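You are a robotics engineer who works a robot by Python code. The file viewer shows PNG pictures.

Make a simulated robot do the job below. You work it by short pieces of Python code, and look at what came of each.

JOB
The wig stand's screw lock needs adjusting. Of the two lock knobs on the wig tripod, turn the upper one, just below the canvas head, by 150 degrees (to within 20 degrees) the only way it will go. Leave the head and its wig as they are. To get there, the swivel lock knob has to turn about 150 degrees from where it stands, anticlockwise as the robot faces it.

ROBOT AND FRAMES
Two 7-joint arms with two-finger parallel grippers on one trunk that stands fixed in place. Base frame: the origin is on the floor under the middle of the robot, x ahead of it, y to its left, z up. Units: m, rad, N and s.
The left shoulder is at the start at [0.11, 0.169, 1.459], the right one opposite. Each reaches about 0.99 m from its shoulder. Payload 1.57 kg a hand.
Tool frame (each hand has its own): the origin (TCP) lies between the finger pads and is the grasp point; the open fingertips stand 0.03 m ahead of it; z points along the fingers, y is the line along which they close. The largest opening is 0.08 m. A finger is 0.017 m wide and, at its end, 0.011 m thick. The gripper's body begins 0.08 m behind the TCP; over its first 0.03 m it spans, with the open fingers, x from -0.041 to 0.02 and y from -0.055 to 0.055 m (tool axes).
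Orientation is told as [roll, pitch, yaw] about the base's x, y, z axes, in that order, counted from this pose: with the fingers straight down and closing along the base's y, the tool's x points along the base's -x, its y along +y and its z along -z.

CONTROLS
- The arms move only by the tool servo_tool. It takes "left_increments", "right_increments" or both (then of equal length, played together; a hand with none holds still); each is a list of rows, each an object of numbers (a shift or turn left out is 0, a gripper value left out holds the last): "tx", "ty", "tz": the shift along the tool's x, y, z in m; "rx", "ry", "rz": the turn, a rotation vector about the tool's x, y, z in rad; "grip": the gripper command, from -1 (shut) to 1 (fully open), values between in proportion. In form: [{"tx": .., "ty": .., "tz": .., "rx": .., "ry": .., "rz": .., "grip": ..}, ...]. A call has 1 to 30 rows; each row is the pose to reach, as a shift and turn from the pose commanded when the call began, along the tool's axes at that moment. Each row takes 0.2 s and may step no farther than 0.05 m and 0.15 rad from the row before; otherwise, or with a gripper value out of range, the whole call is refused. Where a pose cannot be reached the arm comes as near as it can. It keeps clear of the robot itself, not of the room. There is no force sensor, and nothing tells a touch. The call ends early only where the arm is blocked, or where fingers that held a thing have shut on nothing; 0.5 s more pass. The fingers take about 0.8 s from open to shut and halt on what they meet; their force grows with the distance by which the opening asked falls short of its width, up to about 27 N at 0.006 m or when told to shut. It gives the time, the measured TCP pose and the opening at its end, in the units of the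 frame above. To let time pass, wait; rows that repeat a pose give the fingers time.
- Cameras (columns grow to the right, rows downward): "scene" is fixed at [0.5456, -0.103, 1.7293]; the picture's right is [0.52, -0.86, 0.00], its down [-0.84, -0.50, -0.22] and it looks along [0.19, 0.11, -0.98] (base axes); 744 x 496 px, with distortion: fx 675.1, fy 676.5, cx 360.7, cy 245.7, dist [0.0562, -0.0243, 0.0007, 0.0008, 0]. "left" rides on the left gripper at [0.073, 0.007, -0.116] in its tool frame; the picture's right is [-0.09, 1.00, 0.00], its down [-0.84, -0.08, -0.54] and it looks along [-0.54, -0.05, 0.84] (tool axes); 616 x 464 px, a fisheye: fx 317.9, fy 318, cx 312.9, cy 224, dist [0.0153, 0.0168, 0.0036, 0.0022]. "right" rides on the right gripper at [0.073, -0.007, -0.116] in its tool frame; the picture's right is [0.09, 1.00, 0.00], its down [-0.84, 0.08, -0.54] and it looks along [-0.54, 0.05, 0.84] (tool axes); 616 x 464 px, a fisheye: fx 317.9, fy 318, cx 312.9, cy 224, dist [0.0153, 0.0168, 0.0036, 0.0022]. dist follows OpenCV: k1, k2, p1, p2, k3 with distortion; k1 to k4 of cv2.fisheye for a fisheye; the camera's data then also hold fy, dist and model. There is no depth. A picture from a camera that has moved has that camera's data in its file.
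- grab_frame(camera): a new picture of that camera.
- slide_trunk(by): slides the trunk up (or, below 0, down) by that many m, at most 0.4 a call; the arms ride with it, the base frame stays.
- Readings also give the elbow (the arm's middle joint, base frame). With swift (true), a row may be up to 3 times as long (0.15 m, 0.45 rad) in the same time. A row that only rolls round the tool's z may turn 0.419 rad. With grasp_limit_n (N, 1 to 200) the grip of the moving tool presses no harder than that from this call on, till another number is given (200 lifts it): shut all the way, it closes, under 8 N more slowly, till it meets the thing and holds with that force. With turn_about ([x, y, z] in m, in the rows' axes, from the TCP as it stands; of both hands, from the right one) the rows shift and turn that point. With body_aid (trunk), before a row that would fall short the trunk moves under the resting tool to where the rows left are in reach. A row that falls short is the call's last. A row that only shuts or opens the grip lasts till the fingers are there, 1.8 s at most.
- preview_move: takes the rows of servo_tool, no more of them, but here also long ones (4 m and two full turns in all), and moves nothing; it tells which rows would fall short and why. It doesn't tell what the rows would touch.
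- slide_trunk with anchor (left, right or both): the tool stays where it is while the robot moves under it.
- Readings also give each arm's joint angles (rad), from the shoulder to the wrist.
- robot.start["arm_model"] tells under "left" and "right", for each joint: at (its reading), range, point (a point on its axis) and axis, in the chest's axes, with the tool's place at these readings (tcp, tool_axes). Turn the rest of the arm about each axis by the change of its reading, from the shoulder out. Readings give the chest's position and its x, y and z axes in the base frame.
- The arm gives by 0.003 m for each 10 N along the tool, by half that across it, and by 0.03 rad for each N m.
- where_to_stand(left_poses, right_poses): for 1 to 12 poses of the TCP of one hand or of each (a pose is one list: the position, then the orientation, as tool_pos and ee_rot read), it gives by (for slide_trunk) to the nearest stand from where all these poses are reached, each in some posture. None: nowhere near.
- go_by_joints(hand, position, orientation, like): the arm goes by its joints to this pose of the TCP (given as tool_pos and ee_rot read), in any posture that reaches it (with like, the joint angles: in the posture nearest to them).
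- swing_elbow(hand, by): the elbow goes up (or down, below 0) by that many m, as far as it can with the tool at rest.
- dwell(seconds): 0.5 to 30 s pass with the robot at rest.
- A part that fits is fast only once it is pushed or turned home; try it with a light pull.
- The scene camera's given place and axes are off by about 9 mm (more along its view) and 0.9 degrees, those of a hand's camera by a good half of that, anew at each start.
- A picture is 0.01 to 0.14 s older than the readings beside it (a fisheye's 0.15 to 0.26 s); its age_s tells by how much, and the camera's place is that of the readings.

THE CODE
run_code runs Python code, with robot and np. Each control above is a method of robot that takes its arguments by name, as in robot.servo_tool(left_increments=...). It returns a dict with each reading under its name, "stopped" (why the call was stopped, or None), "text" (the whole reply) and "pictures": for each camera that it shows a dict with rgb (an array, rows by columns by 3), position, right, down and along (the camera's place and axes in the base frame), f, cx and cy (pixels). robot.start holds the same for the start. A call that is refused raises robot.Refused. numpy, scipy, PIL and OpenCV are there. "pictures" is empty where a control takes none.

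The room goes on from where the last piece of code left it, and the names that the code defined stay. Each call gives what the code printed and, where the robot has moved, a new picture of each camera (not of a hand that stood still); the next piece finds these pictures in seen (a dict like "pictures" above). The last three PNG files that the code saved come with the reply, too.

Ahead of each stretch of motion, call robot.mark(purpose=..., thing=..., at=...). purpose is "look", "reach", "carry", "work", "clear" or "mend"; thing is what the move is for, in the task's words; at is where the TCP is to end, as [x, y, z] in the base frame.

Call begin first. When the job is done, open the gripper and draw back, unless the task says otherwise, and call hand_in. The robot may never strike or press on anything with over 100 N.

Request:
begin()

```text
The code runs in /workdir/runs/start0.
t: 0.0
left_tool_pos: [0.7206, 0.1553, 1.0862]
left_ee_rot: [0.001, 0.002, -0.001]
left_gripper_width: 0.0802
left_joint angles: [-0.387, 0.572, 0.248, 0.014, -0.072, -0.586, -0.117]
left_elbow: [0.5228, 0.1347, 1.3536]
right_tool_pos: [0.5615, -0.4412, 0.9882]
right_ee_rot: [0.002, 0.003, -0.002]
right_gripper_width: 0.0798
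right_joint angles: [1.414, 0.656, -0.641, -0.127, 0.41, -0.403, -0.307]
right_elbow: [0.3987, -0.3885, 1.3398]
trunk travel left (down, up): [-0.773, 0.117]
chest position: [0.0045, -0.0018, 1.3745]
chest axes: [[1.0, -0.0002, -0.0033], [0.0002, 1.0, 0.001], [0.0033, -0.001, 1.0]]
at 0 s; pictures: scene, right, left
```

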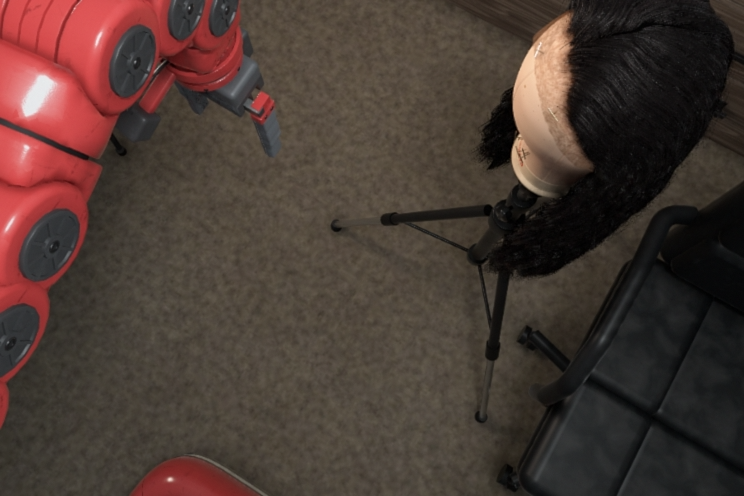

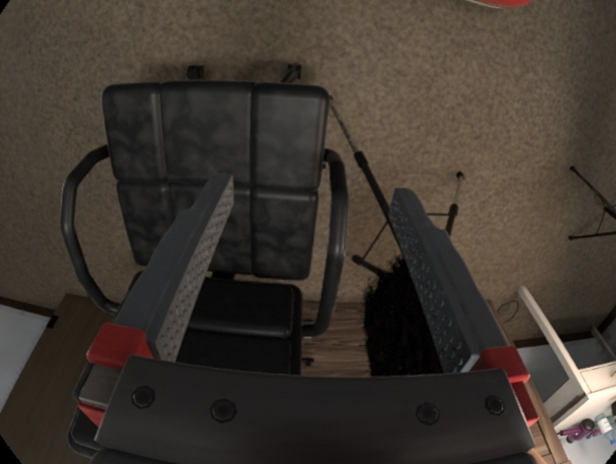

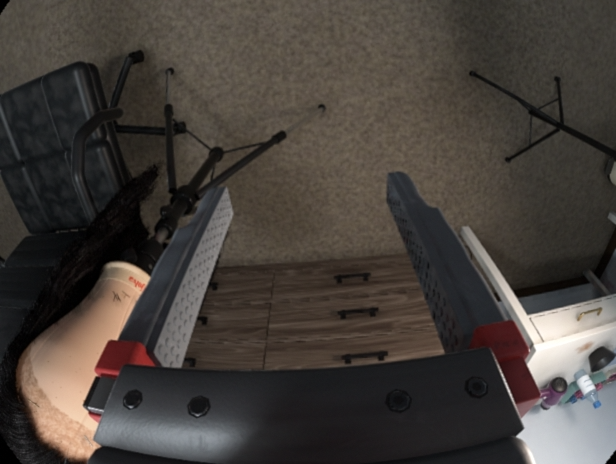

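```python
import numpy as np, cv2
from PIL import Image
S=robot.start
print(S.keys())
for k,v in S['pictures'].items():
    print(k,{a:(b if a!='rgb' else b.shape) for a,b in v.items()})
print(S['arm_model'])
def crop(p,box,s,name,g=0.6):
    im=p['rgb'] if isinstance(p,dict) else p
    x0,y0,x1,y1=box
    c=im[y0:y1,x0:x1].astype(float)/255
    c=(c**g*255).astype(np.uint8)
    c=cv2.resize(c,None,fx=s,fy=s,interpolation=cv2.INTER_CUBIC)
    Image.fromarray(c).save(name)
crop(S['pictures']['scene'],(440,130,600,290),6,'a.png',0.5)
crop(S['pictures']['left'],(90,130,250,290),6,'b.png',0.5)
```

```text
dict_keys(['stopped', 'text', 't', 'left_tool_pos', 'left_ee_rot', 'left_gripper_width', 'left_joint angles', 'left_elbow', 'right_tool_pos', 'right_ee_rot', 'right_gripper_width', 'right_joint angles', 'right_elbow', 'trunk travel left (down, up)', 'chest position', 'chest axes', 'pictures', 'arm_model'])
scene {'position': array([ 0.5456, -0.103 ,  1.7293]), 'right': array([ 0.5153, -0.857 ,  0.    ]), 'down': array([-0.8362, -0.5028, -0.2191]), 'along': array([ 0.1877,  0.1129, -0.9757]), 'f': 675.1, 'cx': 360.7, 'cy': 245.7, 'fy': 676.5, 'dist': array([ 0.0562, -0.0243,  0.0007,  0.0008,  0.    ]), 'model': 'radial', 'age_s': 0.043, 'rgb': (496, 744, 3)}
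right {'position': array([ 0.4896, -0.4492,  1.1046]), 'right': array([-0.0896,  0.9959,  0.002 ]), 'down': array([0.8387, 0.0743, 0.5394]), 'along': array([ 0.5371,  0.0501, -0.842 ]), 'f': 317.9, 'cx': 312.9, 'cy': 224.0, 'fy': 318.0, 'dist': array([0.0153, 0.0168, 0.0036, 0.0022]), 'model': 'fisheye', 'age_s': 0.229, 'rgb': (464, 616, 3)}
left {'position': array([0.6482, 0.1631, 1.2036]), 'right': array([0.0938, 0.9956, 0.0014]), 'down': array([ 0.8371, -0.0795,  0.5413]), 'along': array([ 0.5391, -0.0496, -0.8408]), 'f': 317.9, 'cx': 312.9, 'cy': 224.0, 'fy': 318.0, 'dist': array([0.0153, 0.0168, 0.0036, 0.0022]), 'model': 'fisheye', 'age_s': 0.255, 'rgb': (464, 616, 3)}
{'left': {'at': [-0.38746, 0.57317, 0.24801, 0.01431, -0.07173, -0.58556, -0.11711], 'range': [[-2.46091, 2.46091], [-0.41888, 0.64577], [-0.62832, 0.62832], [-0.29671, 0.64577], [-2.86234, 2.86234], [-0.68068, 0.68068], [-3.00197, 3.00197]], 'point': [[0.1052, 0.1709, 0.0857], [0.1832, 0.1391, -0.0711], [0.2924, 0.1098, -0.0538], [0.5184, 0.1359, -0.0182], [0.5745, 0.1425, -0.0072], [0.7124, 0.1586, -0.0668], [0.7127, 0.1586, -0.1268]], 'axis': [[-0.0033, 0.001, 1.0], [-1.1338, -2.7775, -0.0008], [-0.2812, 0.1142, 1.9768], [0.4121, -3.9683, 0.2878], [-0.975, -0.115, -0.1901], [0.3506, -2.9794, 0.0049], [-0.0054, 0.001, 1.0]], 'slides': [False, False, False, False, False, False, False], 'tcp': [0.7135, 0.1584, -0.2818], 'tool_axes': [[-1.0, 0.0, -0.0054], [0.0, 1.0, -0.001], [0.0054, -0.001, -1.0]]}, 'right': {'at': [1.41354, 0.65659, -0.64071, -0.12811, 0.41068, -0.40265, -0.3077], 'range': [[-2.46091, 2.46091], [-0.41888, 0.64577], [-0.62832, 0.62832], [-0.29671, 0.64577], [-2.86234, 2.86234], [-0.68068, 0.68068], [-3.00197, 3.00197]], 'point': [[0.1052, -0.1679, 0.0861], [0.1199, -0.2577, -0.0591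], [0.1688, -0.3467, -0.0185], [0.3925, -0.3879, -0.0331], [0.4439, -0.4043, -0.0533], [0.5539, -0.4392, -0.1652], [0.5541, -0.4392, -0.2252]], 'axis': [[0.0033, -0.001, -1.0], [-2.9629, -0.4699, -0.0092], [0.1277, -0.7691, -1.8418], [-0.5789, -3.6664, 1.4908], [0.8919, -0.2839, -0.3519], [-0.9111, -2.8583, -0.0032], [0.0033, 0.0001, -1.0]], 'slides': [False, False, False, False, False, False, False], 'tcp': [0.5546, -0.4392, -0.3802], 'tool_axes': [[-1.0, 0.0008, -0.0033], [0.0008, 1.0, 0.0001], [0.0033, 0.0001, -1.0]]}}
at 0 s; pictures: a.png, b.png
```

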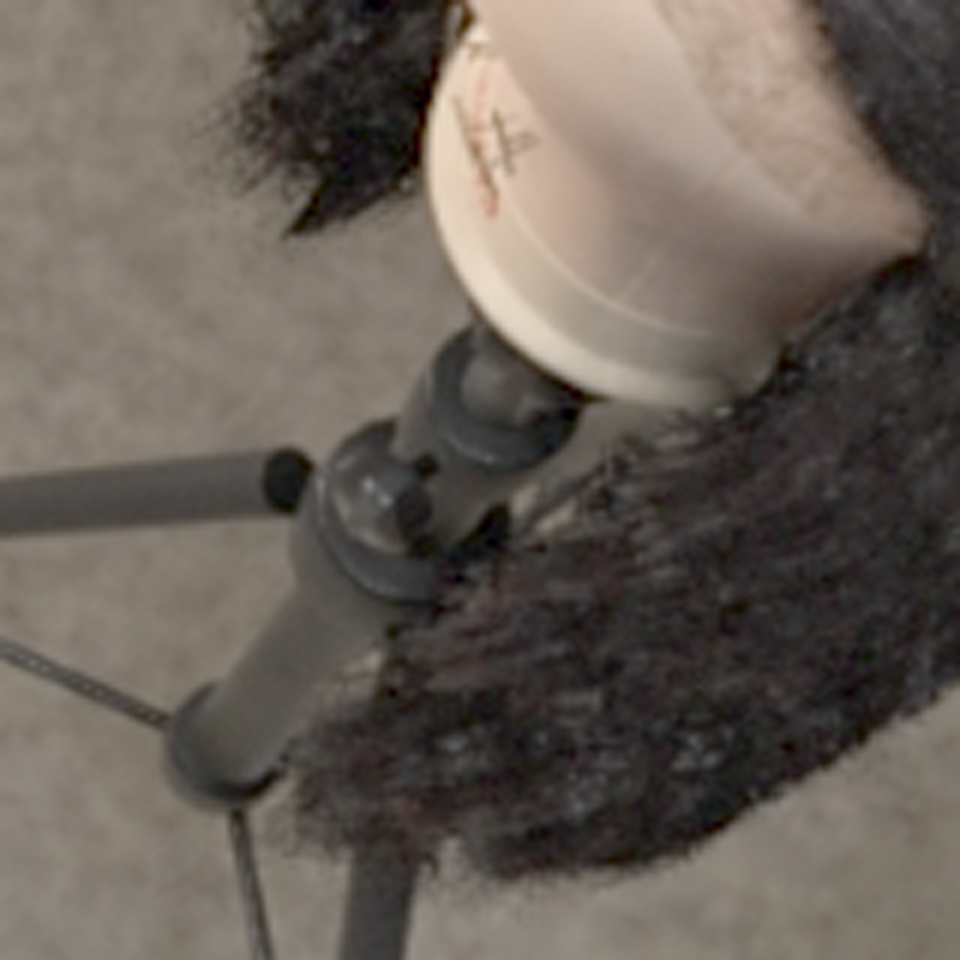

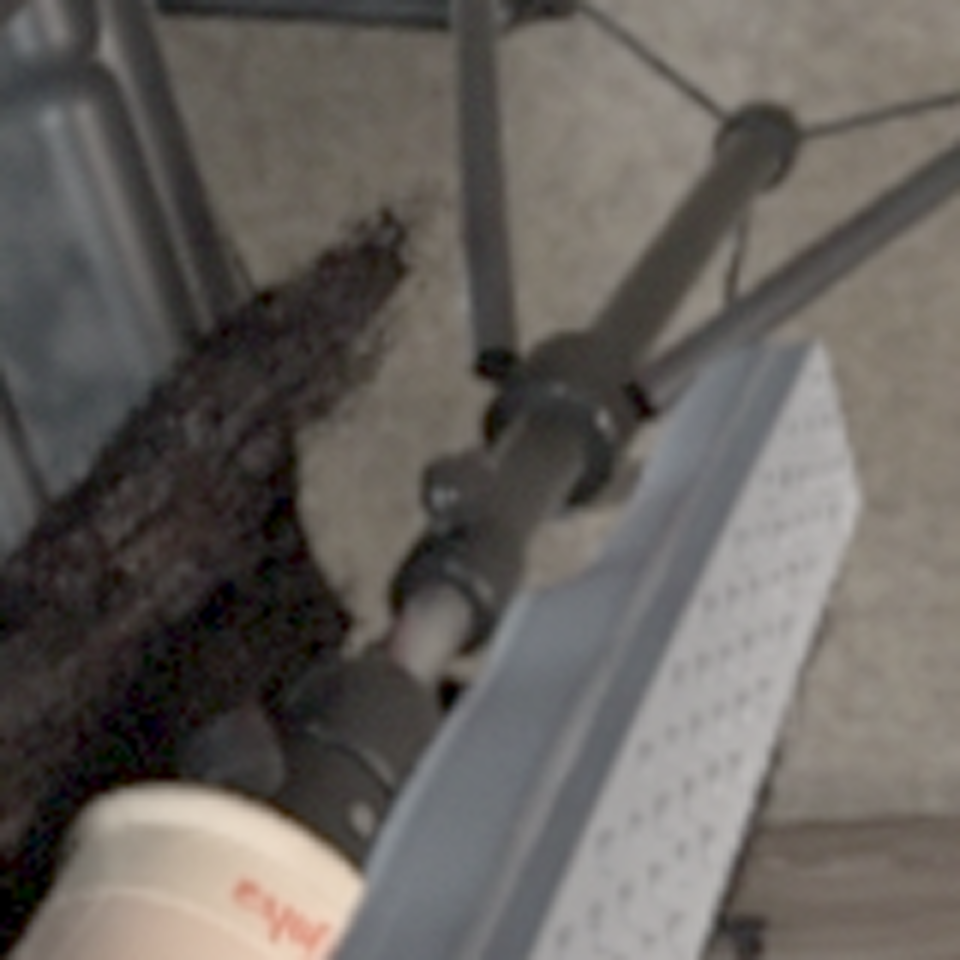

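```python
from scipy.spatial.transform import Rotation as Rot
def K_(p): return np.array([[p['f'],0,p['cx']],[0,p['fy'],p['cy']],[0,0,1.]])
def ray(p,uv):
    uv=np.array(uv,float).reshape(1,1,2)
    if p['model']=='fisheye': n=cv2.fisheye.undistortPoints(uv,K_(p),np.array(p['dist'],float))[0,0]
    else: n=cv2.undistortPoints(uv,K_(p),np.array(p['dist'],float))[0,0]
    d=n[0]*p['right']+n[1]*p['down']+p['along']
    return np.array(p['position']),d/np.linalg.norm(d)
def proj(p,X):
    X=np.atleast_2d(np.array(X,float))-p['position']
    C=np.stack([X@p['right'],X@p['down'],X@p['along']],1)
    if p['model']=='fisheye':
        r=np.hypot(C[:,0],C[:,1]);th=np.arctan2(r,C[:,2]);k=p['dist']
        td=th*(1+k[0]*th**2+k[1]*th**4+k[2]*th**6+k[3]*th**8)
        return np.stack([p['f']*td*C[:,0]/r+p['cx'],p['fy']*td*C[:,1]/r+p['cy']],1)
    return cv2.projectPoints(C,np.zeros(3),np.zeros(3),K_(p),np.array(p['dist'],float))[0][:,0]
def tri(*obs):
    A=np.zeros((3,3));b=np.zeros(3);R=[]
    for p,uv in obs:
        o,d=ray(p,uv);M=np.eye(3)-np.outer(d,d);A+=M;b+=M@o;R.append((o,M))
    X=np.linalg.solve(A,b)
    return X.round(4),[round(float(np.linalg.norm(M@(X-o))),4) for o,M in R]
def atz(p,uv,z):
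    o,d=ray(p,uv);return (o+d*(z-o[2])/d[2]).round(4)
sc=S['pictures']['scene'];L0=S['pictures']['left'];R0=S['pictures']['right']
a=lambda x,y:(440+x/6,130+y/6)
b=lambda x,y:(90+x/6,130+y/6)
print('foot1',tri((sc,(336,226)),(L0,(322,107)),(R0,(460,175))))
print('foot2',tri((sc,(481,417)),(L0,(170,71)),(R0,(331,97))))
print('low collar',tri((sc,a(225,745)),(L0,b(757,145))))
print('leg top1',tri((sc,a(288,480)),(L0,b(640,400))))
print('lower knob',tri((sc,a(380,495)),(L0,b(455,490))))
print('top collar',tri((sc,a(505,390)),(L0,b(440,605))))
print('red text',tri((sc,a(490,210)),(L0,b(245,888))))
print('hair tip',tri((sc,a(290,810)),(L0,b(390,220))))
for z in (0.9,0.95,1.0,1.05): print(z,atz(L0,b(235,750),z),atz(L0,b(350,740),z))
crop(L0,(0,150,250,464),3,'b.png',0.6)
crop(sc,(440,0,744,300),3,'a.png',0.6)
crop(R0,(300,130,550,400),3,'c.png',0.6)
```

```text
foot1 (array([0.8931, 0.1748, 0.0243]), [0.0078, 0.0024, 0.0057])
foot2 (array([ 0.6659, -0.3722,  0.0376]), [0.0082, 0.0061, 0.0024])
low collar (array([ 0.9389, -0.1625,  0.3023]), [0.0048, 0.0048])
leg top1 (array([ 0.9368, -0.1275,  0.5941]), [0.0042, 0.0042])
lower knob (array([ 0.9065, -0.1474,  0.708 ]), [0.0039, 0.0039])
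top collar (array([ 0.9427, -0.1612,  0.7201]), [0.0032, 0.0032])
red text (array([ 0.9069, -0.1285,  0.8998]), [0.0037, 0.0037])
hair tip (array([ 0.8337, -0.1719,  0.6523]), [0.0017, 0.0017])
0.9 [ 0.8693 -0.1101  0.9   ] [ 0.8683 -0.0771  0.9   ]
0.95 [ 0.8329 -0.0651  0.95  ] [ 0.8321 -0.0376  0.95  ]
1.0 [ 0.7965 -0.0201  1.    ] [0.7958 0.002  1.    ]
1.05 [0.7601 0.0249 1.05  ] [0.7596 0.0416 1.05  ]
at 0 s; pictures: b.png, a.png, c.png
```

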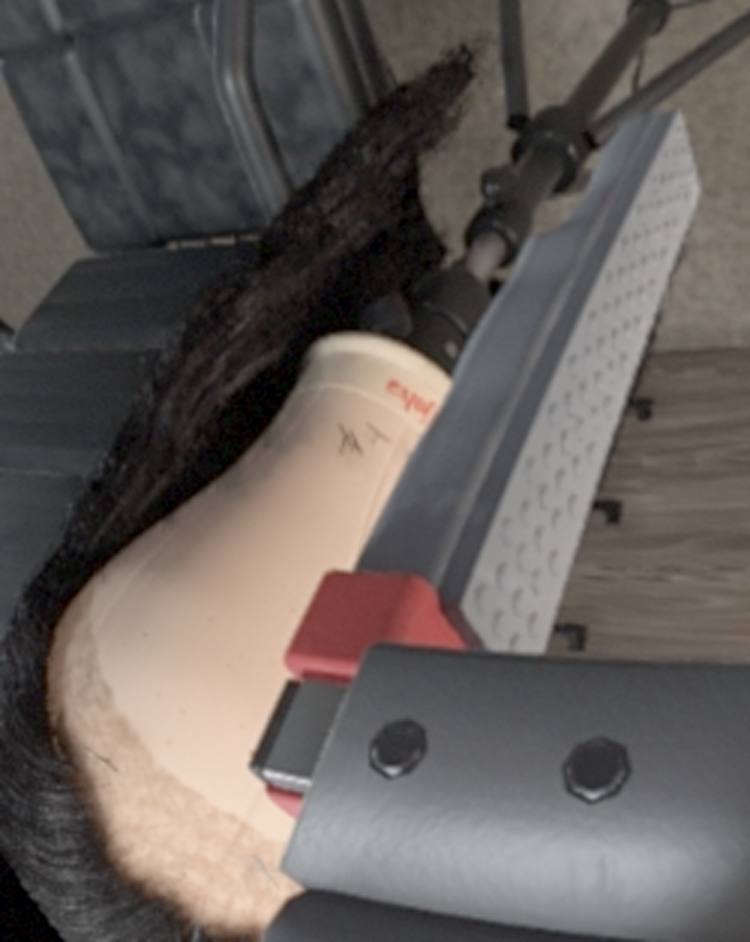

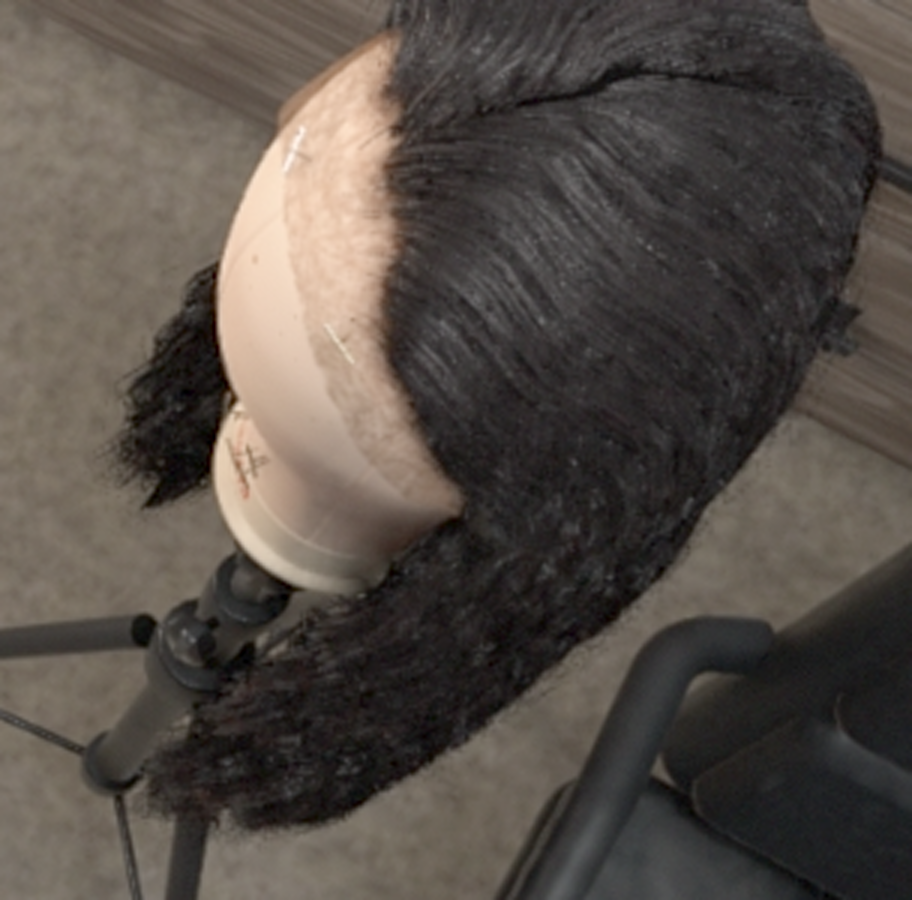

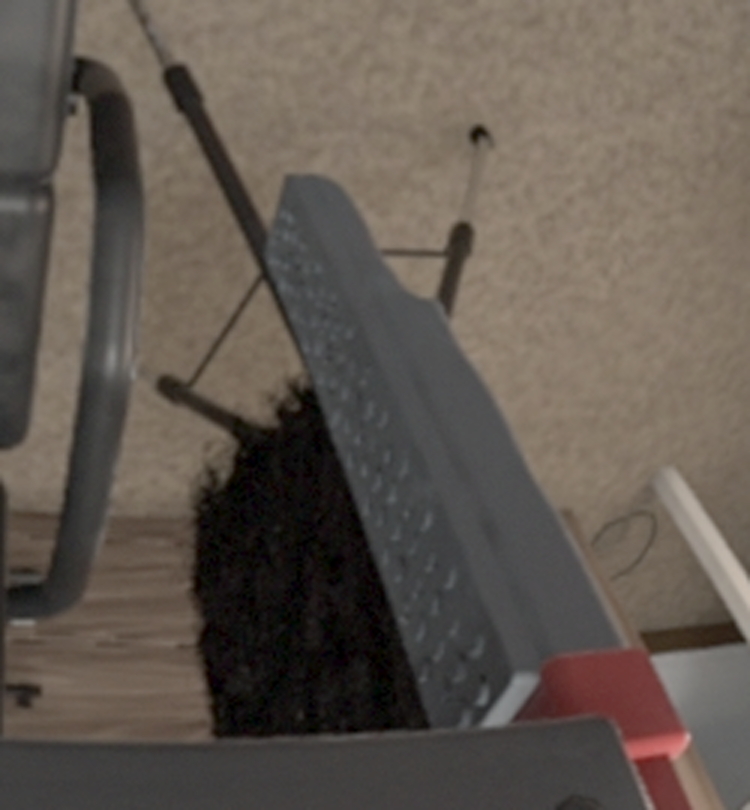

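```python
R_0=np.diag([-1.,1,-1])
def Rof(e): return Rot.from_euler('xyz',e).as_matrix()@R_0
def Eof(R): return Rot.from_matrix(R@R_0.T).as_euler('xyz')
def Rk(az,roll,el=0):
    az,roll,el=np.radians([az,roll,el])
    z=np.array([np.cos(az)*np.cos(el),np.sin(az)*np.cos(el),np.sin(el)])
    y=np.array([-np.sin(az),np.cos(az),0]);x=np.cross(y,z)
    return np.stack([x,y,z],1)@Rot.from_rotvec([0,0,roll]).as_matrix()
import warnings;warnings.filterwarnings('ignore')
kn=np.array([0.90,-0.15,0.85])
print(Rk(-18,90))
poses=[]
for d,r in [(0.16,90),(0.16,150),(0,150),(0,90),(0,0),(0,-60)]:
    R=Rk(-18,r);poses.append([float(v) for v in list(kn-d*R[:,2])+list(Eof(R))])
print(robot.where_to_stand(left_poses=poses)['text'])
def row(p0,R0,p,R,g=None):
    t=R0.T@(np.array(p)-p0);r=Rot.from_matrix(R0.T@R).as_rotvec()
    d=dict(zip(['tx','ty','tz','rx','ry','rz'],map(float,list(t)+list(r))))
    if g is not None:d['grip']=float(g)
    return d
p0=np.array(S['left_tool_pos']);Rs=Rof(S['left_ee_rot'])
for r in (0,90,150):
    R=Rk(-18,r)
    print(r,robot.preview_move(left_increments=[row(p0,Rs,kn-0.16*R[:,2],R),row(p0,Rs,kn,R)])['text'])
```

```text
[[ 3.09016994e-01  6.86155564e-17  9.51056516e-01]
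 [ 9.51056516e-01  2.11176968e-16 -3.09016994e-01]
 [-2.22044605e-16  1.00000000e+00  0.00000000e+00]]
by: -0.6
0 left hand would fall short: row 1, 2 (row 1: the arm can't take that pose from this posture; short by 0.026 m and 0.122 rad; the last pose is in reach with the trunk moved by -0.35 m; with body_aid the robot looks for a place from which the rows are in reach)
90 left hand would fall short: row 1, 2 (row 1: the arm can't take that pose from this posture; short by 0.03 m and 0.192 rad; the last pose is in reach with the trunk moved by -0.35 m; with body_aid the robot looks for a place from which the rows are in reach)
150 left hand would fall short: row 1, 2 (row 1: the arm can't take that pose from this posture; short by 0.051 m and 0.436 rad; the last pose is in reach with the trunk moved by -0.35 m; with body_aid the robot looks for a place from which the rows are in reach)
at 0 s; pictures: scene
```

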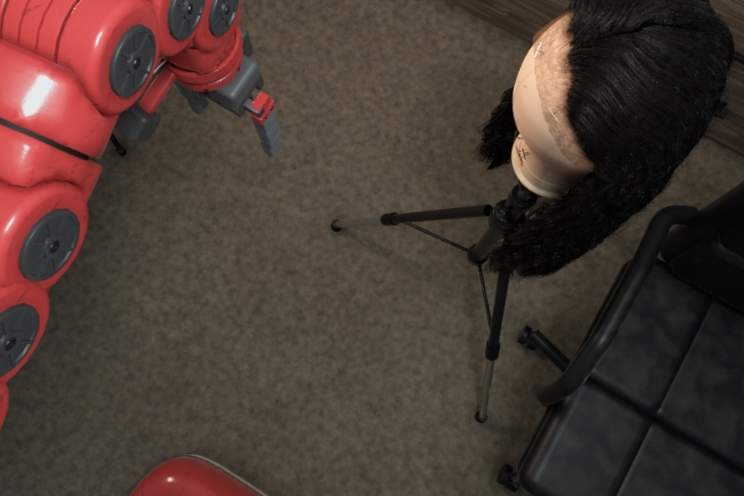

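```python
print('seat corner',tri((sc,(525,478)),(R0,(325,90))))
print('arm front low',tri((sc,(545,395)),(R0,(331,154))))
print('seam',tri((sc,(587,378)),(R0,(320,190))))
print('arm bend',tri((sc,(585,365)),(L0,(85,125))))
print('seat corner L',tri((sc,(525,478)),(L0,(85,65))))
print('seat corners',[atz(R0,u,0.5) for u in [(105,88),(325,88),(310,275),(140,262)]])
print('arm rear',tri((sc,(665,217)),(R0,(320,328))))
from scipy.optimize import least_squares
AM=S['arm_model']
def fk(q,side='left',dz=0,pts=False,ch=None):
    m=AM[side];R=np.eye(3);t=np.zeros(3);P=[]
    for i in range(7):
        ax=np.array(m['axis'][i]);pt=np.array(m['point'][i]);P.append(R@pt+t)
        Ri=Rot.from_rotvec(ax*(q[i]-m['at'][i])).as_matrix()
        t=t+R@(pt-Ri@pt);R=R@Ri
    ch=ch or S
    C=np.array(ch['chest axes']).T;c=np.array(ch['chest position'])+[0,0,dz]
    p=C@(R@np.array(m['tcp'])+t)+c;Rt=C@R@np.array(m['tool_axes']).T
    if pts:return p,Rt,np.array([C@x+c for x in P])
    return p,Rt
print(fk(S['left_joint angles'],pts=True))
sc_=np.linalg.norm(AM['left']['axis'],axis=1);print(sc_)
lo,hi=np.array(AM['left']['range']).T
def ik(p,R,q0,dz,w=0.003):
    def f(q):
        a,B=fk(q,dz=dz);return np.r_[a-p,0.3*Rot.from_matrix(R.T@B).as_rotvec(),w*(q-q0)*sc_]
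    r=least_squares(f,np.clip(q0,lo+1e-4,hi-1e-4),bounds=(lo,hi));return r.x,np.linalg.norm(r.fun[:6])
from scipy.spatial.transform import Slerp
for dz in (-0.3,-0.35,-0.4,-0.5):
    q=np.array(S['left_joint angles']);R=Rk(-18,90);sl=Slerp([0,1],Rot.from_matrix([Rs,R]))
    ps=p0+[0,0,dz];pe=kn-0.16*R[:,2];E=0
    for s in np.linspace(0,1,15):
        q,e=ik(ps+(pe-ps)*s,sl(s).as_matrix(),q,dz);E=max(E,e)
    print(dz,'standoff',q.round(2),round(E,4),fk(q,dz=dz,pts=True)[2][3].round(2))
    for d in np.linspace(.16,0,6):q,e=ik(kn-d*R[:,2],R,q,dz)
    print(dz,'knob',q.round(2),round(e,4),fk(q,dz=dz,pts=True)[2][3].round(2))
```

```text
seat corner (array([ 0.5792, -0.4163,  0.4868]), [0.001, 0.001])
arm front low (array([ 0.7241, -0.3883,  0.4524]), [0.0015, 0.0015])
seam (array([ 0.7705, -0.4123,  0.5457]), [0.0052, 0.0052])
arm bend (array([ 0.7576, -0.3919,  0.5693]), [0.0294, 0.0294])
seat corner L (array([ 0.5822, -0.4261,  0.4486]), [0.003, 0.003])
seat corners [array([ 0.5781, -0.8754,  0.5   ]), array([ 0.5744, -0.4177,  0.5   ]), array([ 1.0291, -0.4068,  0.5   ]), array([ 1.0398, -0.873 ,  0.5   ])]
arm rear (array([ 1.0511, -0.3807,  0.6516]), [0.0013, 0.0013])
(array([0.71580019, 0.15728891, 1.08857093]), array([[-1.00001307e+00, -3.13866816e-04, -3.72139654e-03],
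       [-3.10042167e-04,  1.00000011e+00,  1.30883576e-03],
       [ 3.72078916e-03,  1.31064844e-03, -1.00001324e+00]]), array([[0.11001699, 0.16899326, 1.46002374],
       [0.18750774, 0.1373701 , 1.30293454],
       [0.29682677, 0.10805904, 1.31945084],
       [0.52305019, 0.13413187, 1.35363101],
       [0.5792334 , 0.14071665, 1.36420884],
       [0.71666129, 0.15699253, 1.30357319],
       [0.716414  , 0.15713105, 1.24357275]]))
[1.00000594 3.00000155 1.99996333 4.00000752 0.999994   2.99996145
 1.00001508]
-0.3 standoff [-1.52  0.17  0.58  0.1  -1.22 -0.08  0.6 ] 0.0018 [ 0.35 -0.01  0.83]
-0.3 knob [-0.57  0.42  0.09  0.12 -0.15 -0.08 -1.37] 0.0322 [ 0.49 -0.    0.91]
-0.35 standoff [-1.53  0.19  0.63  0.07 -1.54 -0.04  0.9 ] 0.013 [ 0.35 -0.01  0.8 ]
-0.35 knob [-0.54  0.45  0.06  0.13 -0.34 -0.11 -1.22] 0.0205 [ 0.49 -0.01  0.88]
-0.4 standoff [-1.29  0.2   0.63  0.14 -2.54  0.03  1.87] 0.0206 [0.39 0.05 0.75]
-0.4 knob [-0.49  0.49  0.01 -0.1  -2.86 -0.18  1.33] 0.0116 [ 0.5  -0.01  0.87]
-0.5 standoff [-1.51  0.65  0.63 -0.03 -1.66  0.01 -0.26] 0.0328 [ 0.36 -0.07  0.87]
-0.5 knob [-0.52  0.55  0.03 -0.11 -2.78 -0.13  1.23] 0.012 [ 0.49 -0.02  0.84]
at 0 s; pictures: none, as the robot has not moved
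```

```python
def P6(p,R): return [float(v) for v in list(p)+list(Eof(R))]
for az in (-30,-18,-5):
  for d in (0.2,0.16,0.12,0.08,0.04,0):
    out=[]
    for r in (0,90,150):
        R=Rk(az,r);out.append(robot.where_to_stand(left_poses=[P6(kn-d*R[:,2],R)])['by'])
    R=Rk(az,0)
    print(az,d,out,'right',robot.where_to_stand(right_poses=[P6(kn-d*R[:,2],R)])['by'])
```

```text
-30 0.2 [-0.2, -0.2, -0.2] right -0.3
-30 0.16 [-0.3, -0.3, -0.3] right -0.3
-30 0.12 [-0.3, -0.3, -0.3] right -0.3
-30 0.08 [-0.4, -0.4, -0.4] right -0.4
-30 0.04 [-0.5, -0.5, -0.5] right -0.5
-30 0 [-0.6, -0.6, -0.6] right -0.6
-18 0.2 [-0.2, -0.2, -0.2] right -0.2
-18 0.16 [-0.3, -0.3, -0.3] right -0.2
-18 0.12 [-0.3, -0.3, -0.3] right -0.3
-18 0.08 [-0.4, -0.4, -0.4] right -0.3
-18 0.04 [-0.5, -0.5, -0.5] right -0.4
-18 0 [-0.6, -0.6, -0.6] right -0.5
-5 0.2 [-0.3, -0.3, -0.3] right -0.2
-5 0.16 [-0.3, -0.3, -0.3] right -0.2
-5 0.12 [-0.4, -0.4, -0.4] right -0.2
-5 0.08 [-0.4, -0.4, -0.4] right -0.3
-5 0.04 [-0.6, -0.6, -0.6] right -0.3
-5 0 [-0.5, -0.5, -0.5] right -0.4
at 0 s; pictures: scene
```

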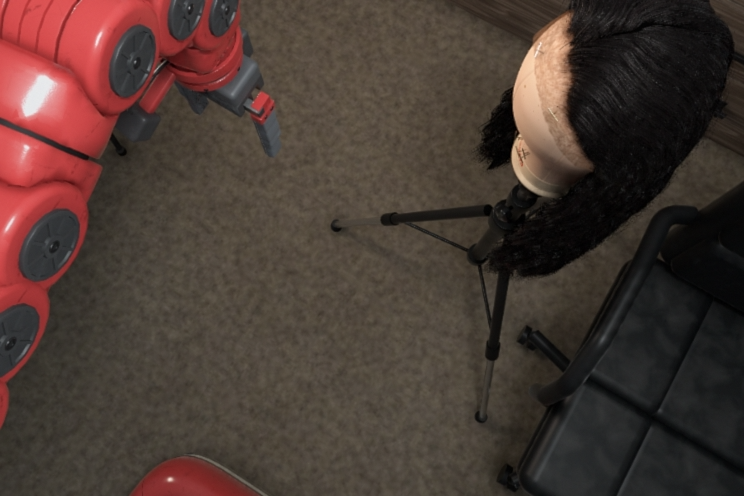

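```python
def avg(cam,n=6):
    ps=[robot.grab_frame(camera=cam)['pictures'][cam] for i in range(n)]
    p=dict(ps[-1]);p['rgb']=np.mean([x['rgb'].astype(float) for x in ps],0)
    print(cam,'noise',np.std(ps[0]['rgb'].astype(float)-ps[1]['rgb']));return p
scA=avg('scene');LA=avg('left')
def crop2(p,box,s,name,mx=110,g=0.6,marks=None):
    x0,y0,x1,y1=box
    c=np.clip(p['rgb'][y0:y1,x0:x1].astype(np.float32)/mx,0,1)**g
    c=np.clip(cv2.resize(c,None,fx=s,fy=s,interpolation=cv2.INTER_CUBIC),0,1)
    c=np.ascontiguousarray((c*255).astype(np.uint8))
    if marks is not None:
        for u in proj(p,marks): cv2.circle(c,(int(round((u[0]-x0+.5)*s)),int(round((u[1]-y0+.5)*s))),2,(0,255,0),-1)
    Image.fromarray(c).save(name)
col=[[0.942,-0.161,z] for z in np.arange(.6,.91,.05)]
crop2(scA,(485,170,555,240),13,'a.png',marks=col)
crop2(LA,(110,190,195,275),11,'b.png',marks=col)
print(proj(sc,kn),a(380,495),tri((sc,a(400,500)),(L0,b(235,750))))
```

```text
scene noise 1.0812289275330869
left noise 1.1375692431413589
[[525.09045068 186.57514013]] (503.3333333333333, 212.5) (array([ 0.8667, -0.1376,  0.8724]), [0.0209, 0.0209])
at 0 s; pictures: a.png, b.png
```

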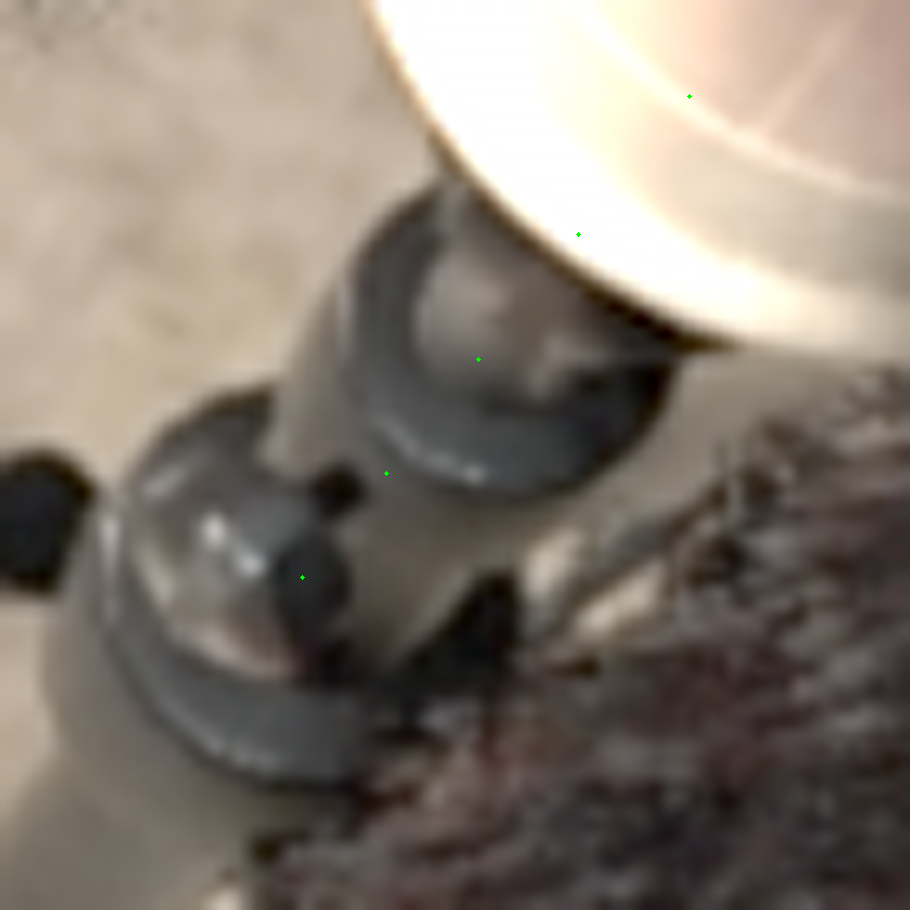

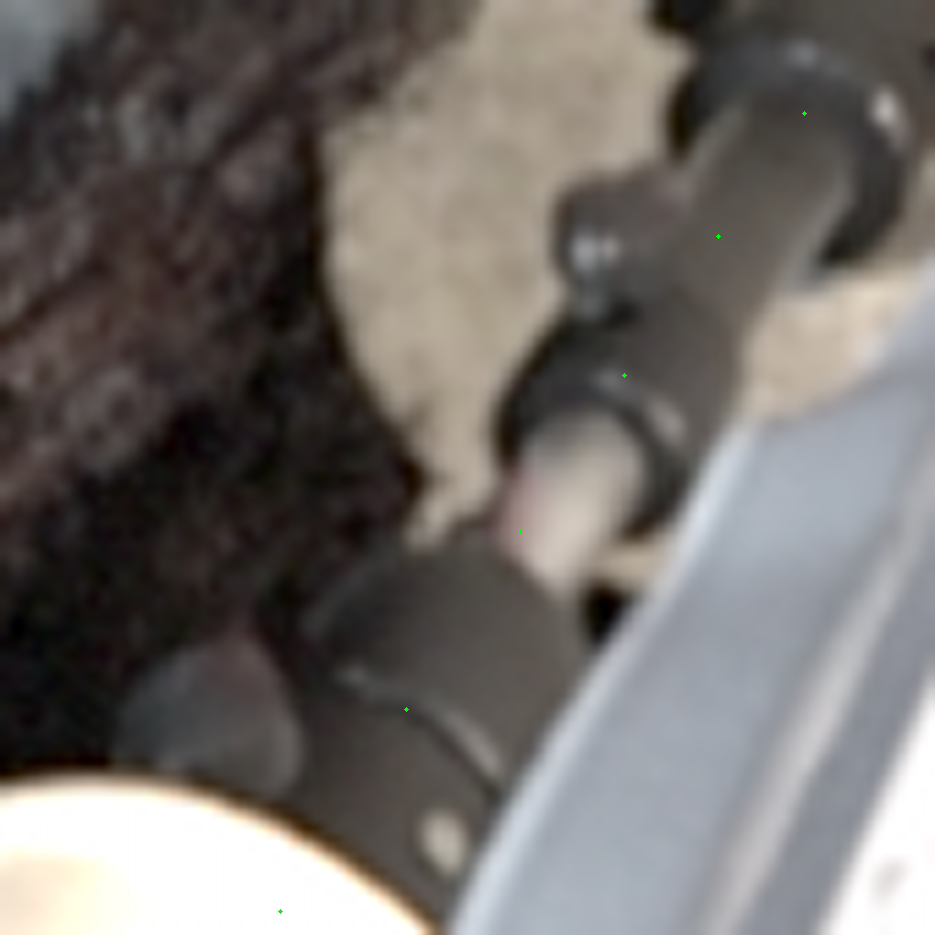

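```python
print(tri((sc,(525,193)),(L0,(128.6,256))))
kn=np.array([0.905,-0.157,0.845])
p0=np.array(S['right_tool_pos']);Rs=Rof(S['right_ee_rot'])
for az in (-25,-10,10):
  for r in (90,150):
    R=Rk(az,r)
    print(az,r,np.degrees(Rot.from_matrix(Rs.T@R).magnitude()).round(),robot.preview_move(right_increments=[row(p0,Rs,kn-0.2*R[:,2],R),row(p0,Rs,kn,R)])['text'])
```

```text
(array([ 0.8957, -0.1517,  0.8565]), [0.0064, 0.0064])
-25 90 135.0 right hand would fall short: row 1, 2 (row 1: joint 2, 3 at its end (1 is at the shoulder); short by 0.423 m and 2.339 rad; the last pose is in reach with the trunk moved by -0.3 m; with body_aid the robot looks for a place from which the rows are in reach)
-25 150 176.0 right hand would fall short: row 1, 2 (row 1: joint 2, 3 at its end (1 is at the shoulder); short by 0.347 m and 2.478 rad; the last pose is in reach with the trunk moved by -0.3 m; with body_aid the robot looks for a place from which the rows are in reach)
-10 90 126.0 right hand would fall short: row 1, 2 (row 1: joint 2, 3 at its end (1 is at the shoulder); short by 0.37 m and 2.164 rad; the last pose is in reach with the trunk moved by -0.25 m; with body_aid the robot looks for a place from which the rows are in reach)
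-10 150 166.0 right hand would fall short: row 2 (row 2: joint 1 at its end (1 is at the shoulder); short by 0.192 m and 0.0 rad; the last pose is in reach with the trunk moved by -0.25 m; with body_aid the robot looks for a place from which the rows are in reach)
10 90 114.0 right hand would fall short: row 2 (row 2: the arm can't take that pose from this posture; short by 0.174 m and 0.0 rad; the last pose is in reach with the trunk moved by -0.2 m; with body_aid the robot looks for a place from which the rows are in reach)
10 150 152.0 right hand would fall short: row 2 (row 2: the arm can't take that pose from this posture; short by 0.174 m and 0.0 rad; the last pose is in reach with the trunk moved by -0.2 m; with body_aid the robot looks for a place from which the rows are in reach)
at 0 s; pictures: scene
```

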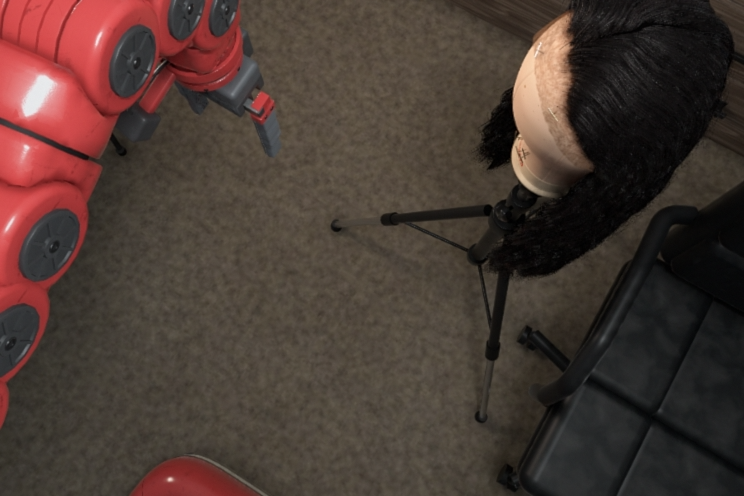

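```python
robot.mark(purpose='reach',thing='upper lock knob (swivel lock knob) of the wig tripod',at=[0.905,-0.157,0.845])
r=robot.slide_trunk(by=-0.35);print(r['text']);cur=r
```

```text
t: 4.9
left_tool_pos: [0.7207, 0.1561, 0.7361]
left_ee_rot: [0.001, 0.002, -0.001]
left_gripper_width: 0.0802
left_joint angles: [-0.374, 0.574, 0.239, 0.012, -0.072, -0.585, -0.112]
left_elbow: [0.5239, 0.1348, 1.0068]
right_tool_pos: [0.5603, -0.4396, 0.6393]
right_ee_rot: [0.003, 0.003, -0.002]
right_gripper_width: 0.0798
right_joint angles: [1.408, 0.656, -0.637, -0.129, 0.408, -0.403, -0.309]
right_elbow: [0.3984, -0.3901, 0.9882]
trunk travel left (down, up): [-0.423, 0.467]
chest position: [0.0033, -0.0018, 1.0252]
chest axes: [[1.0, 0.0, -0.0032], [0.0, 1.0, 0.0011], [0.0032, -0.0011, 1.0]]
at 5 s; pictures: scene, right, left
```

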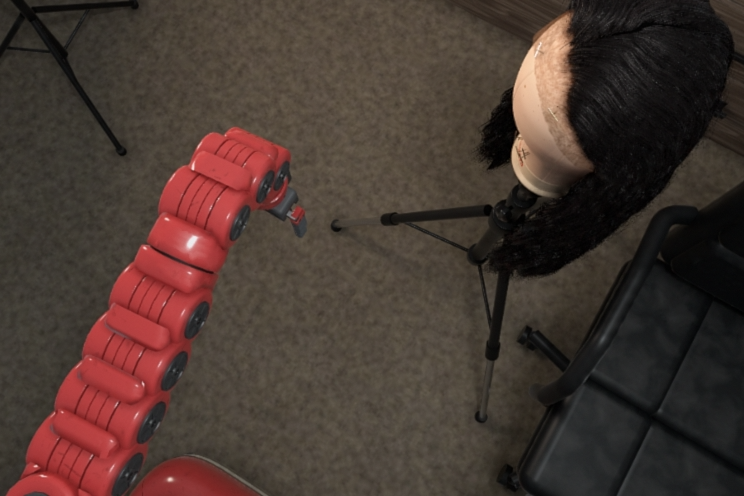

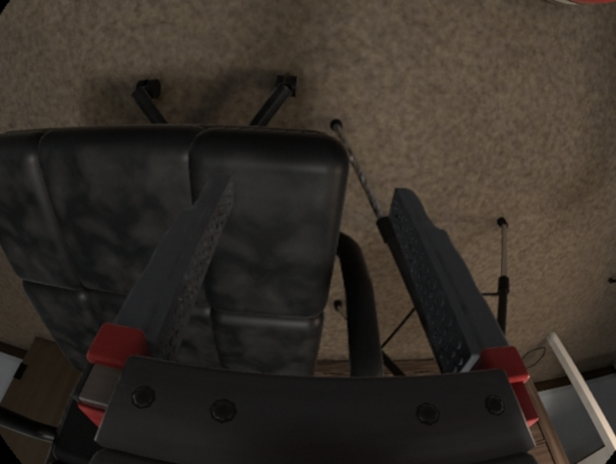

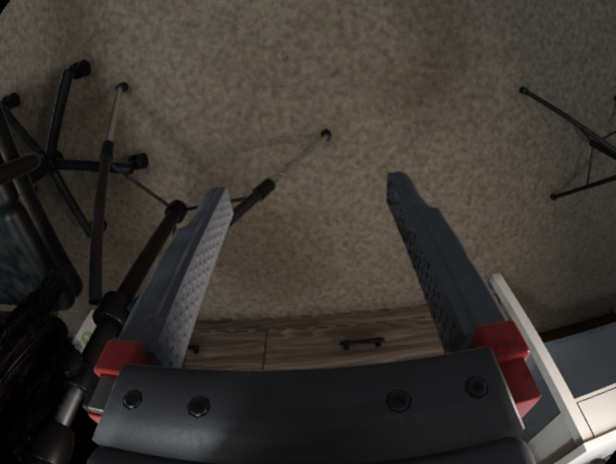

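```python
L1=avg('left');crop2(L1,(0,260,160,464),5,'a.png',mx=90,marks=col+[kn])
def path(cur,p,R,g=None,side='right',step=0.04,astep=0.12,n=None,ease=True):
    p0=np.array(cur[side+'_tool_pos']);Rs=Rof(cur[side+'_ee_rot'])
    ang=Rot.from_matrix(Rs.T@R).magnitude();D=np.linalg.norm(p-p0)
    n=n or max(2,int(np.ceil(max(D/step,ang/astep)*1.2)))
    v=np.ones(n)
    if ease and n>=6: v[0]=v[-1]=.4;v[1]=v[-2]=.8
    ss=np.cumsum(v)/v.sum();sl=Slerp([0,1],Rot.from_matrix([Rs,R]))
    return [row(p0,Rs,p0+(p-p0)*s,sl(min(s,1)).as_matrix(),g) for s in ss]
p0=np.array(cur['right_tool_pos']);Rs=Rof(cur['right_ee_rot'])
for rr in (75,90,120):
    R=Rk(-10,rr);rows=path(cur,kn-0.16*R[:,2],R)
    print(rr,len(rows),robot.preview_move(right_increments=rows+[row(p0,Rs,kn,R),row(p0,Rs,kn,Rk(-10,rr-75)),row(p0,Rs,kn,Rk(-10,rr-150))])['text'])
```

```text
left noise 1.0942208783587182
75 21 right hand would fall short: row 1, 2, 3, 4, 5, 6, 7, 8, 9, 10, 11, 12, 13, 14, 15, 16, 17, 18, 19, 20, 21, 22, 23, 24 (row 1: joint 2, 3 at its end (1 is at the shoulder); short by 0.006 m and 0.035 rad; another posture of the arm reaches the last pose; with body_aid the robot looks for a place from which the rows are in reach)
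90 22 right hand would fall short: row 2, 3, 4, 5, 6, 7, 8, 9, 10, 11, 12, 13, 14, 15, 16, 17, 18, 19, 20, 21, 22, 23, 24, 25 (row 2: joint 2, 3 at its end (1 is at the shoulder); short by 0.017 m and 0.087 rad; another posture of the arm reaches the last pose; with body_aid the robot looks for a place from which the rows are in reach)
120 26 right hand would fall short: row 2, 3, 4, 5, 6, 7, 8, 9, 10, 11, 12, 13, 14, 15, 16, 17, 18, 19, 20, 21, 22, 23, 24, 25, 26, 27, 28, 29 (row 2: joint 2, 3 at its end (1 is at the shoulder); short by 0.007 m and 0.035 rad; another posture of the arm reaches the last pose; with body_aid the robot looks for a place from which the rows are in reach)
at 5 s; pictures: scene, a.png
```

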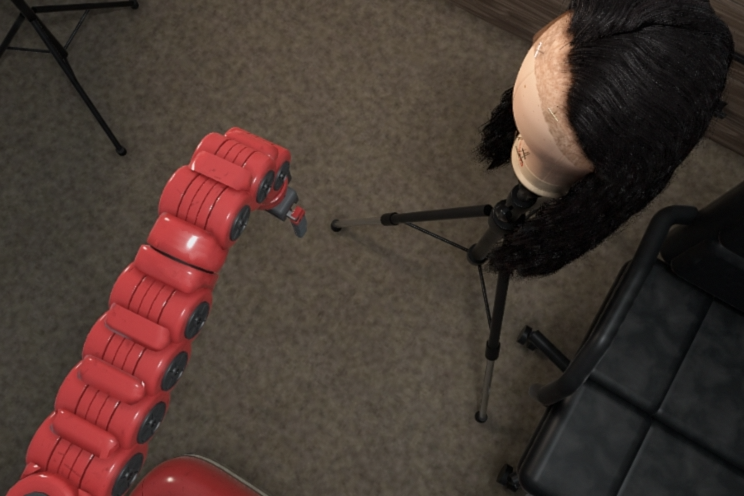

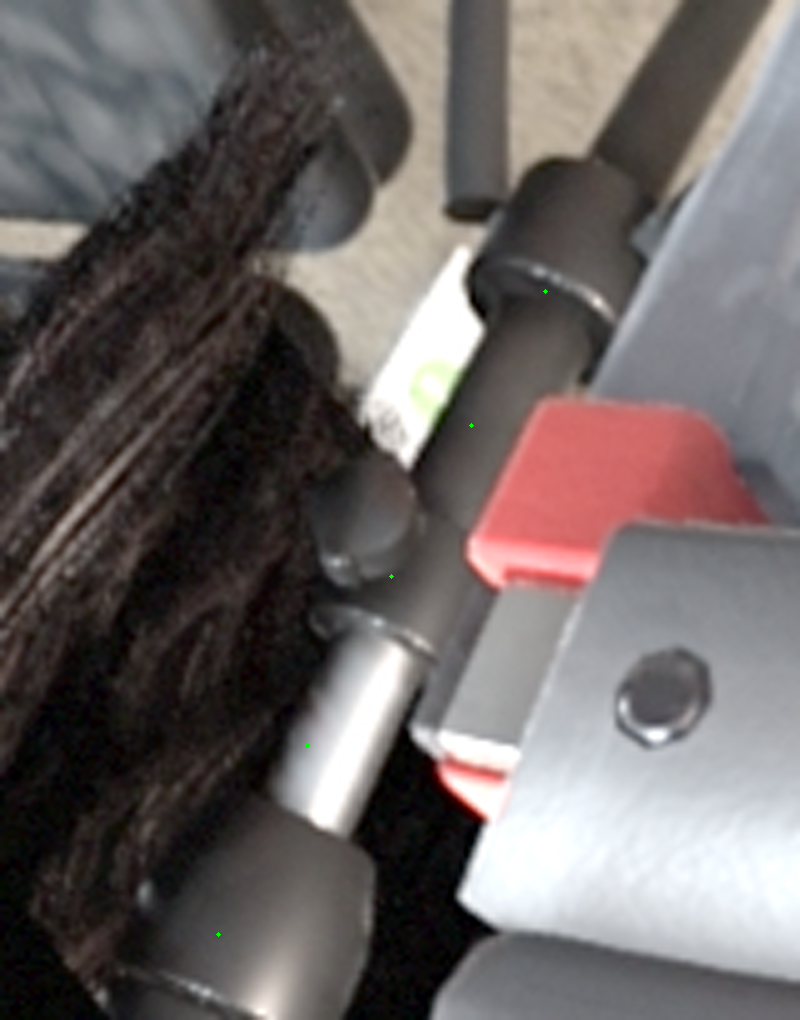

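```python
def rv(a,t): return Rot.from_rotvec(np.array(a,float)*t).as_matrix()
def chain(q,par,side):
    a,h,L2,d23,L3,d34,L4,d45,d56,L6,d67,d7t=par
    p=np.array([0.1052,0.1694,0.0859]);R=np.eye(3);G=[[p.copy()]]
    dn=np.array([0,0,-1.])
    R=R@rv([0,0,1],q[0]);p=p+R@np.array([a,0,-h])
    for n,L,ax,qq,d in [(3,L2,[0,-1,0],q[1],d23),(2,L3,[1,0,0],q[2],d34),(4,L4,[0,-1,0],q[3],d45),(1,0,[0,0,1],q[4],d56),(3,L6,[0,-1,0],q[5],d67),(1,0,[0,0,1],q[6],d7t)]:
        g=[]
        for i in range(n):
            g.append(p.copy());R=R@rv(ax,qq);p=p+R@dn*(L if i<n-1 else d)
        G.append(g)
    G=[np.array(g) for g in G]
    if side=='right':
        M=np.diag([1,-1.,1]);p=M@p;R=M@R@M;G=[g@M for g in G]
    o=np.array([0,0.0015,0])
    return p+o,R@R_0,[g+o for g in G]
for mode in ('mean','first','last'):
    def f(par):
        o=[]
        for s in ('left','right'):
            p,R,G=chain(AM[s]['at'],par,s)
            o+= [p-AM[s]['tcp']]+[{'mean':g.mean(0),'first':g[0],'last':g[-1]}[mode]-x for g,x in zip(G,AM[s]['point'])]
        return np.concatenate(o)
    r=least_squares(f,np.ones(12)*.07);print(mode,r.x.round(4),np.abs(r.fun).max())
    globals()['par_'+mode]=r.x
for s in ('left','right'):print(chain(AM[s]['at'],r.x,s)[1].round(3))
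```

```text
mean [ 0.0744  0.1313  0.0272  0.0371  0.064   0.1167  0.0558 -0.0065  0.0632
  0.0618  0.0483  0.155 ] 0.049875889440581855
first [ 0.0863  0.1492  0.0185  0.0819 -0.0218  0.2692 -0.0339  0.161   0.1351
 -0.0017  0.1166  0.155 ] 0.06356581803858094
last [0.0024 0.0859 0.0561 0.0572 0.0582 0.0603 0.0566 0.0576 0.0562 0.0568
 0.0601 0.155 ] 0.0007601249406227334
[[-1.    -0.     0.002]
 [-0.     1.     0.   ]
 [-0.002  0.    -1.   ]]
[[-1.     0.001  0.   ]
 [ 0.001  1.     0.001]
 [-0.     0.001 -1.   ]]
at 5 s; pictures: none, as the robot has not moved
```

```python
par=par_last
def fk(q,ch=None,side='right',pts=False):
    ch=ch or cur
    C=np.array(ch['chest axes']).T;c=np.array(ch['chest position'])
    p,R,G=chain(q,par,side)
    if pts:return C@p+c,C@R,np.concatenate(G)@C.T+c
    return C@p+c,C@R
def ik(p,R,q0,qref=None,w=0.001,W=np.array([1,1,1,1,.3,1,.1])):
    qref=q0 if qref is None else qref
    def f(q):
        a,B=fk(q);return np.r_[a-p,0.3*Rot.from_matrix(R.T@B).as_rotvec(),w*(q-qref)*sc_*W]
    r=least_squares(f,np.clip(q0,lo+1e-4,hi-1e-4),bounds=(lo,hi));return r.x,np.linalg.norm(r.fun[:6])
q0=np.array(cur['right_joint angles']);print(fk(q0)[0],cur['right_tool_pos'])
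R=Rk(-10,90);rng=np.random.default_rng(0)
for d in (0.2,0.16,0.12,0):
    print('d',d)
    q,e=ik(kn-d*R[:,2],R,q0);print(' near',q.round(2),round(e,4),fk(q,pts=True)[2][9].round(2))
    for i in range(8):
        q,e=ik(kn-d*R[:,2],R,rng.uniform(lo,hi),qref=(lo+hi)/2)
        if e<.002:print('  ',q.round(2),round(e,4),fk(q,pts=True)[2][9].round(2))
```

```text
[ 0.55601716 -0.44065183  0.64246127] [0.5603, -0.4396, 0.6393]
d 0.2
 near [ 0.06  0.07 -0.63  0.49 -0.63 -0.13  0.88] 0.0 [ 0.29 -0.01  0.79]
   [-0.17  0.1  -0.24  0.52 -0.69 -0.25  1.6 ] 0.0 [ 0.31 -0.06  0.73]
d 0.16
 near [ 0.25  0.09 -0.63  0.42 -0.74 -0.12  1.05] 0.0 [ 0.33 -0.03  0.79]
   [-0.07  0.14 -0.24  0.47  2.46  0.23 -1.49] 0.0 [ 0.34 -0.07  0.74]
   [-0.09  0.14 -0.22  0.47 -0.68 -0.23  1.68] 0.0 [ 0.34 -0.07  0.73]
   [-0.09  0.14 -0.22  0.47 -0.68 -0.23  1.68] 0.0 [ 0.34 -0.07  0.73]
   [-0.09  0.14 -0.22  0.47 -0.68 -0.23  1.68] 0.0 [ 0.34 -0.07  0.73]
d 0.12
 near [ 0.45  0.12 -0.63  0.34  2.12  0.09 -1.73] 0.0 [ 0.36 -0.05  0.8 ]
   [-0.    0.18 -0.23  0.42  2.44  0.21 -1.39] 0.0 [ 0.37 -0.08  0.75]
   [-0.04  0.18 -0.18  0.42 -0.68 -0.22  1.8 ] 0.0 [ 0.38 -0.09  0.74]
d 0
 near [ 0.65  0.49 -0.51 -0.06  1.03  0.21  0.53] 0.0 [ 0.48 -0.17  0.9 ]
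   [-0.1   0.33 -0.01  0.21 -0.87 -0.13  2.39] 0.0 [ 0.47 -0.13  0.8 ]
   [-0.77  0.38  0.44  0.07 -1.4  -0.04 -3.  ] 0.0 [ 0.47 -0.1   0.85]
   [ 0.    0.33 -0.09  0.21  2.16  0.13 -0.73] 0.0 [ 0.47 -0.13  0.8 ]
   [ 0.    0.33 -0.09  0.21  2.16  0.13 -0.73] 0.0 [ 0.47 -0.13  0.8 ]
   [-0.1   0.33 -0.01  0.21 -0.87 -0.13  2.39] 0.0 [ 0.47 -0.13  0.8 ]
   [-0.1   0.33 -0.01  0.21 -0.87 -0.13  2.39] 0.0 [ 0.47 -0.13  0.8 ]
   [-0.1   0.33 -0.01  0.21 -0.87 -0.13  2.39] 0.0 [ 0.47 -0.13  0.8 ]
   [-0.1   0.33 -0.01  0.21 -0.87 -0.13  2.39] 0.0 [ 0.47 -0.13  0.8 ]
at 5 s; pictures: none, as the robot has not moved
```

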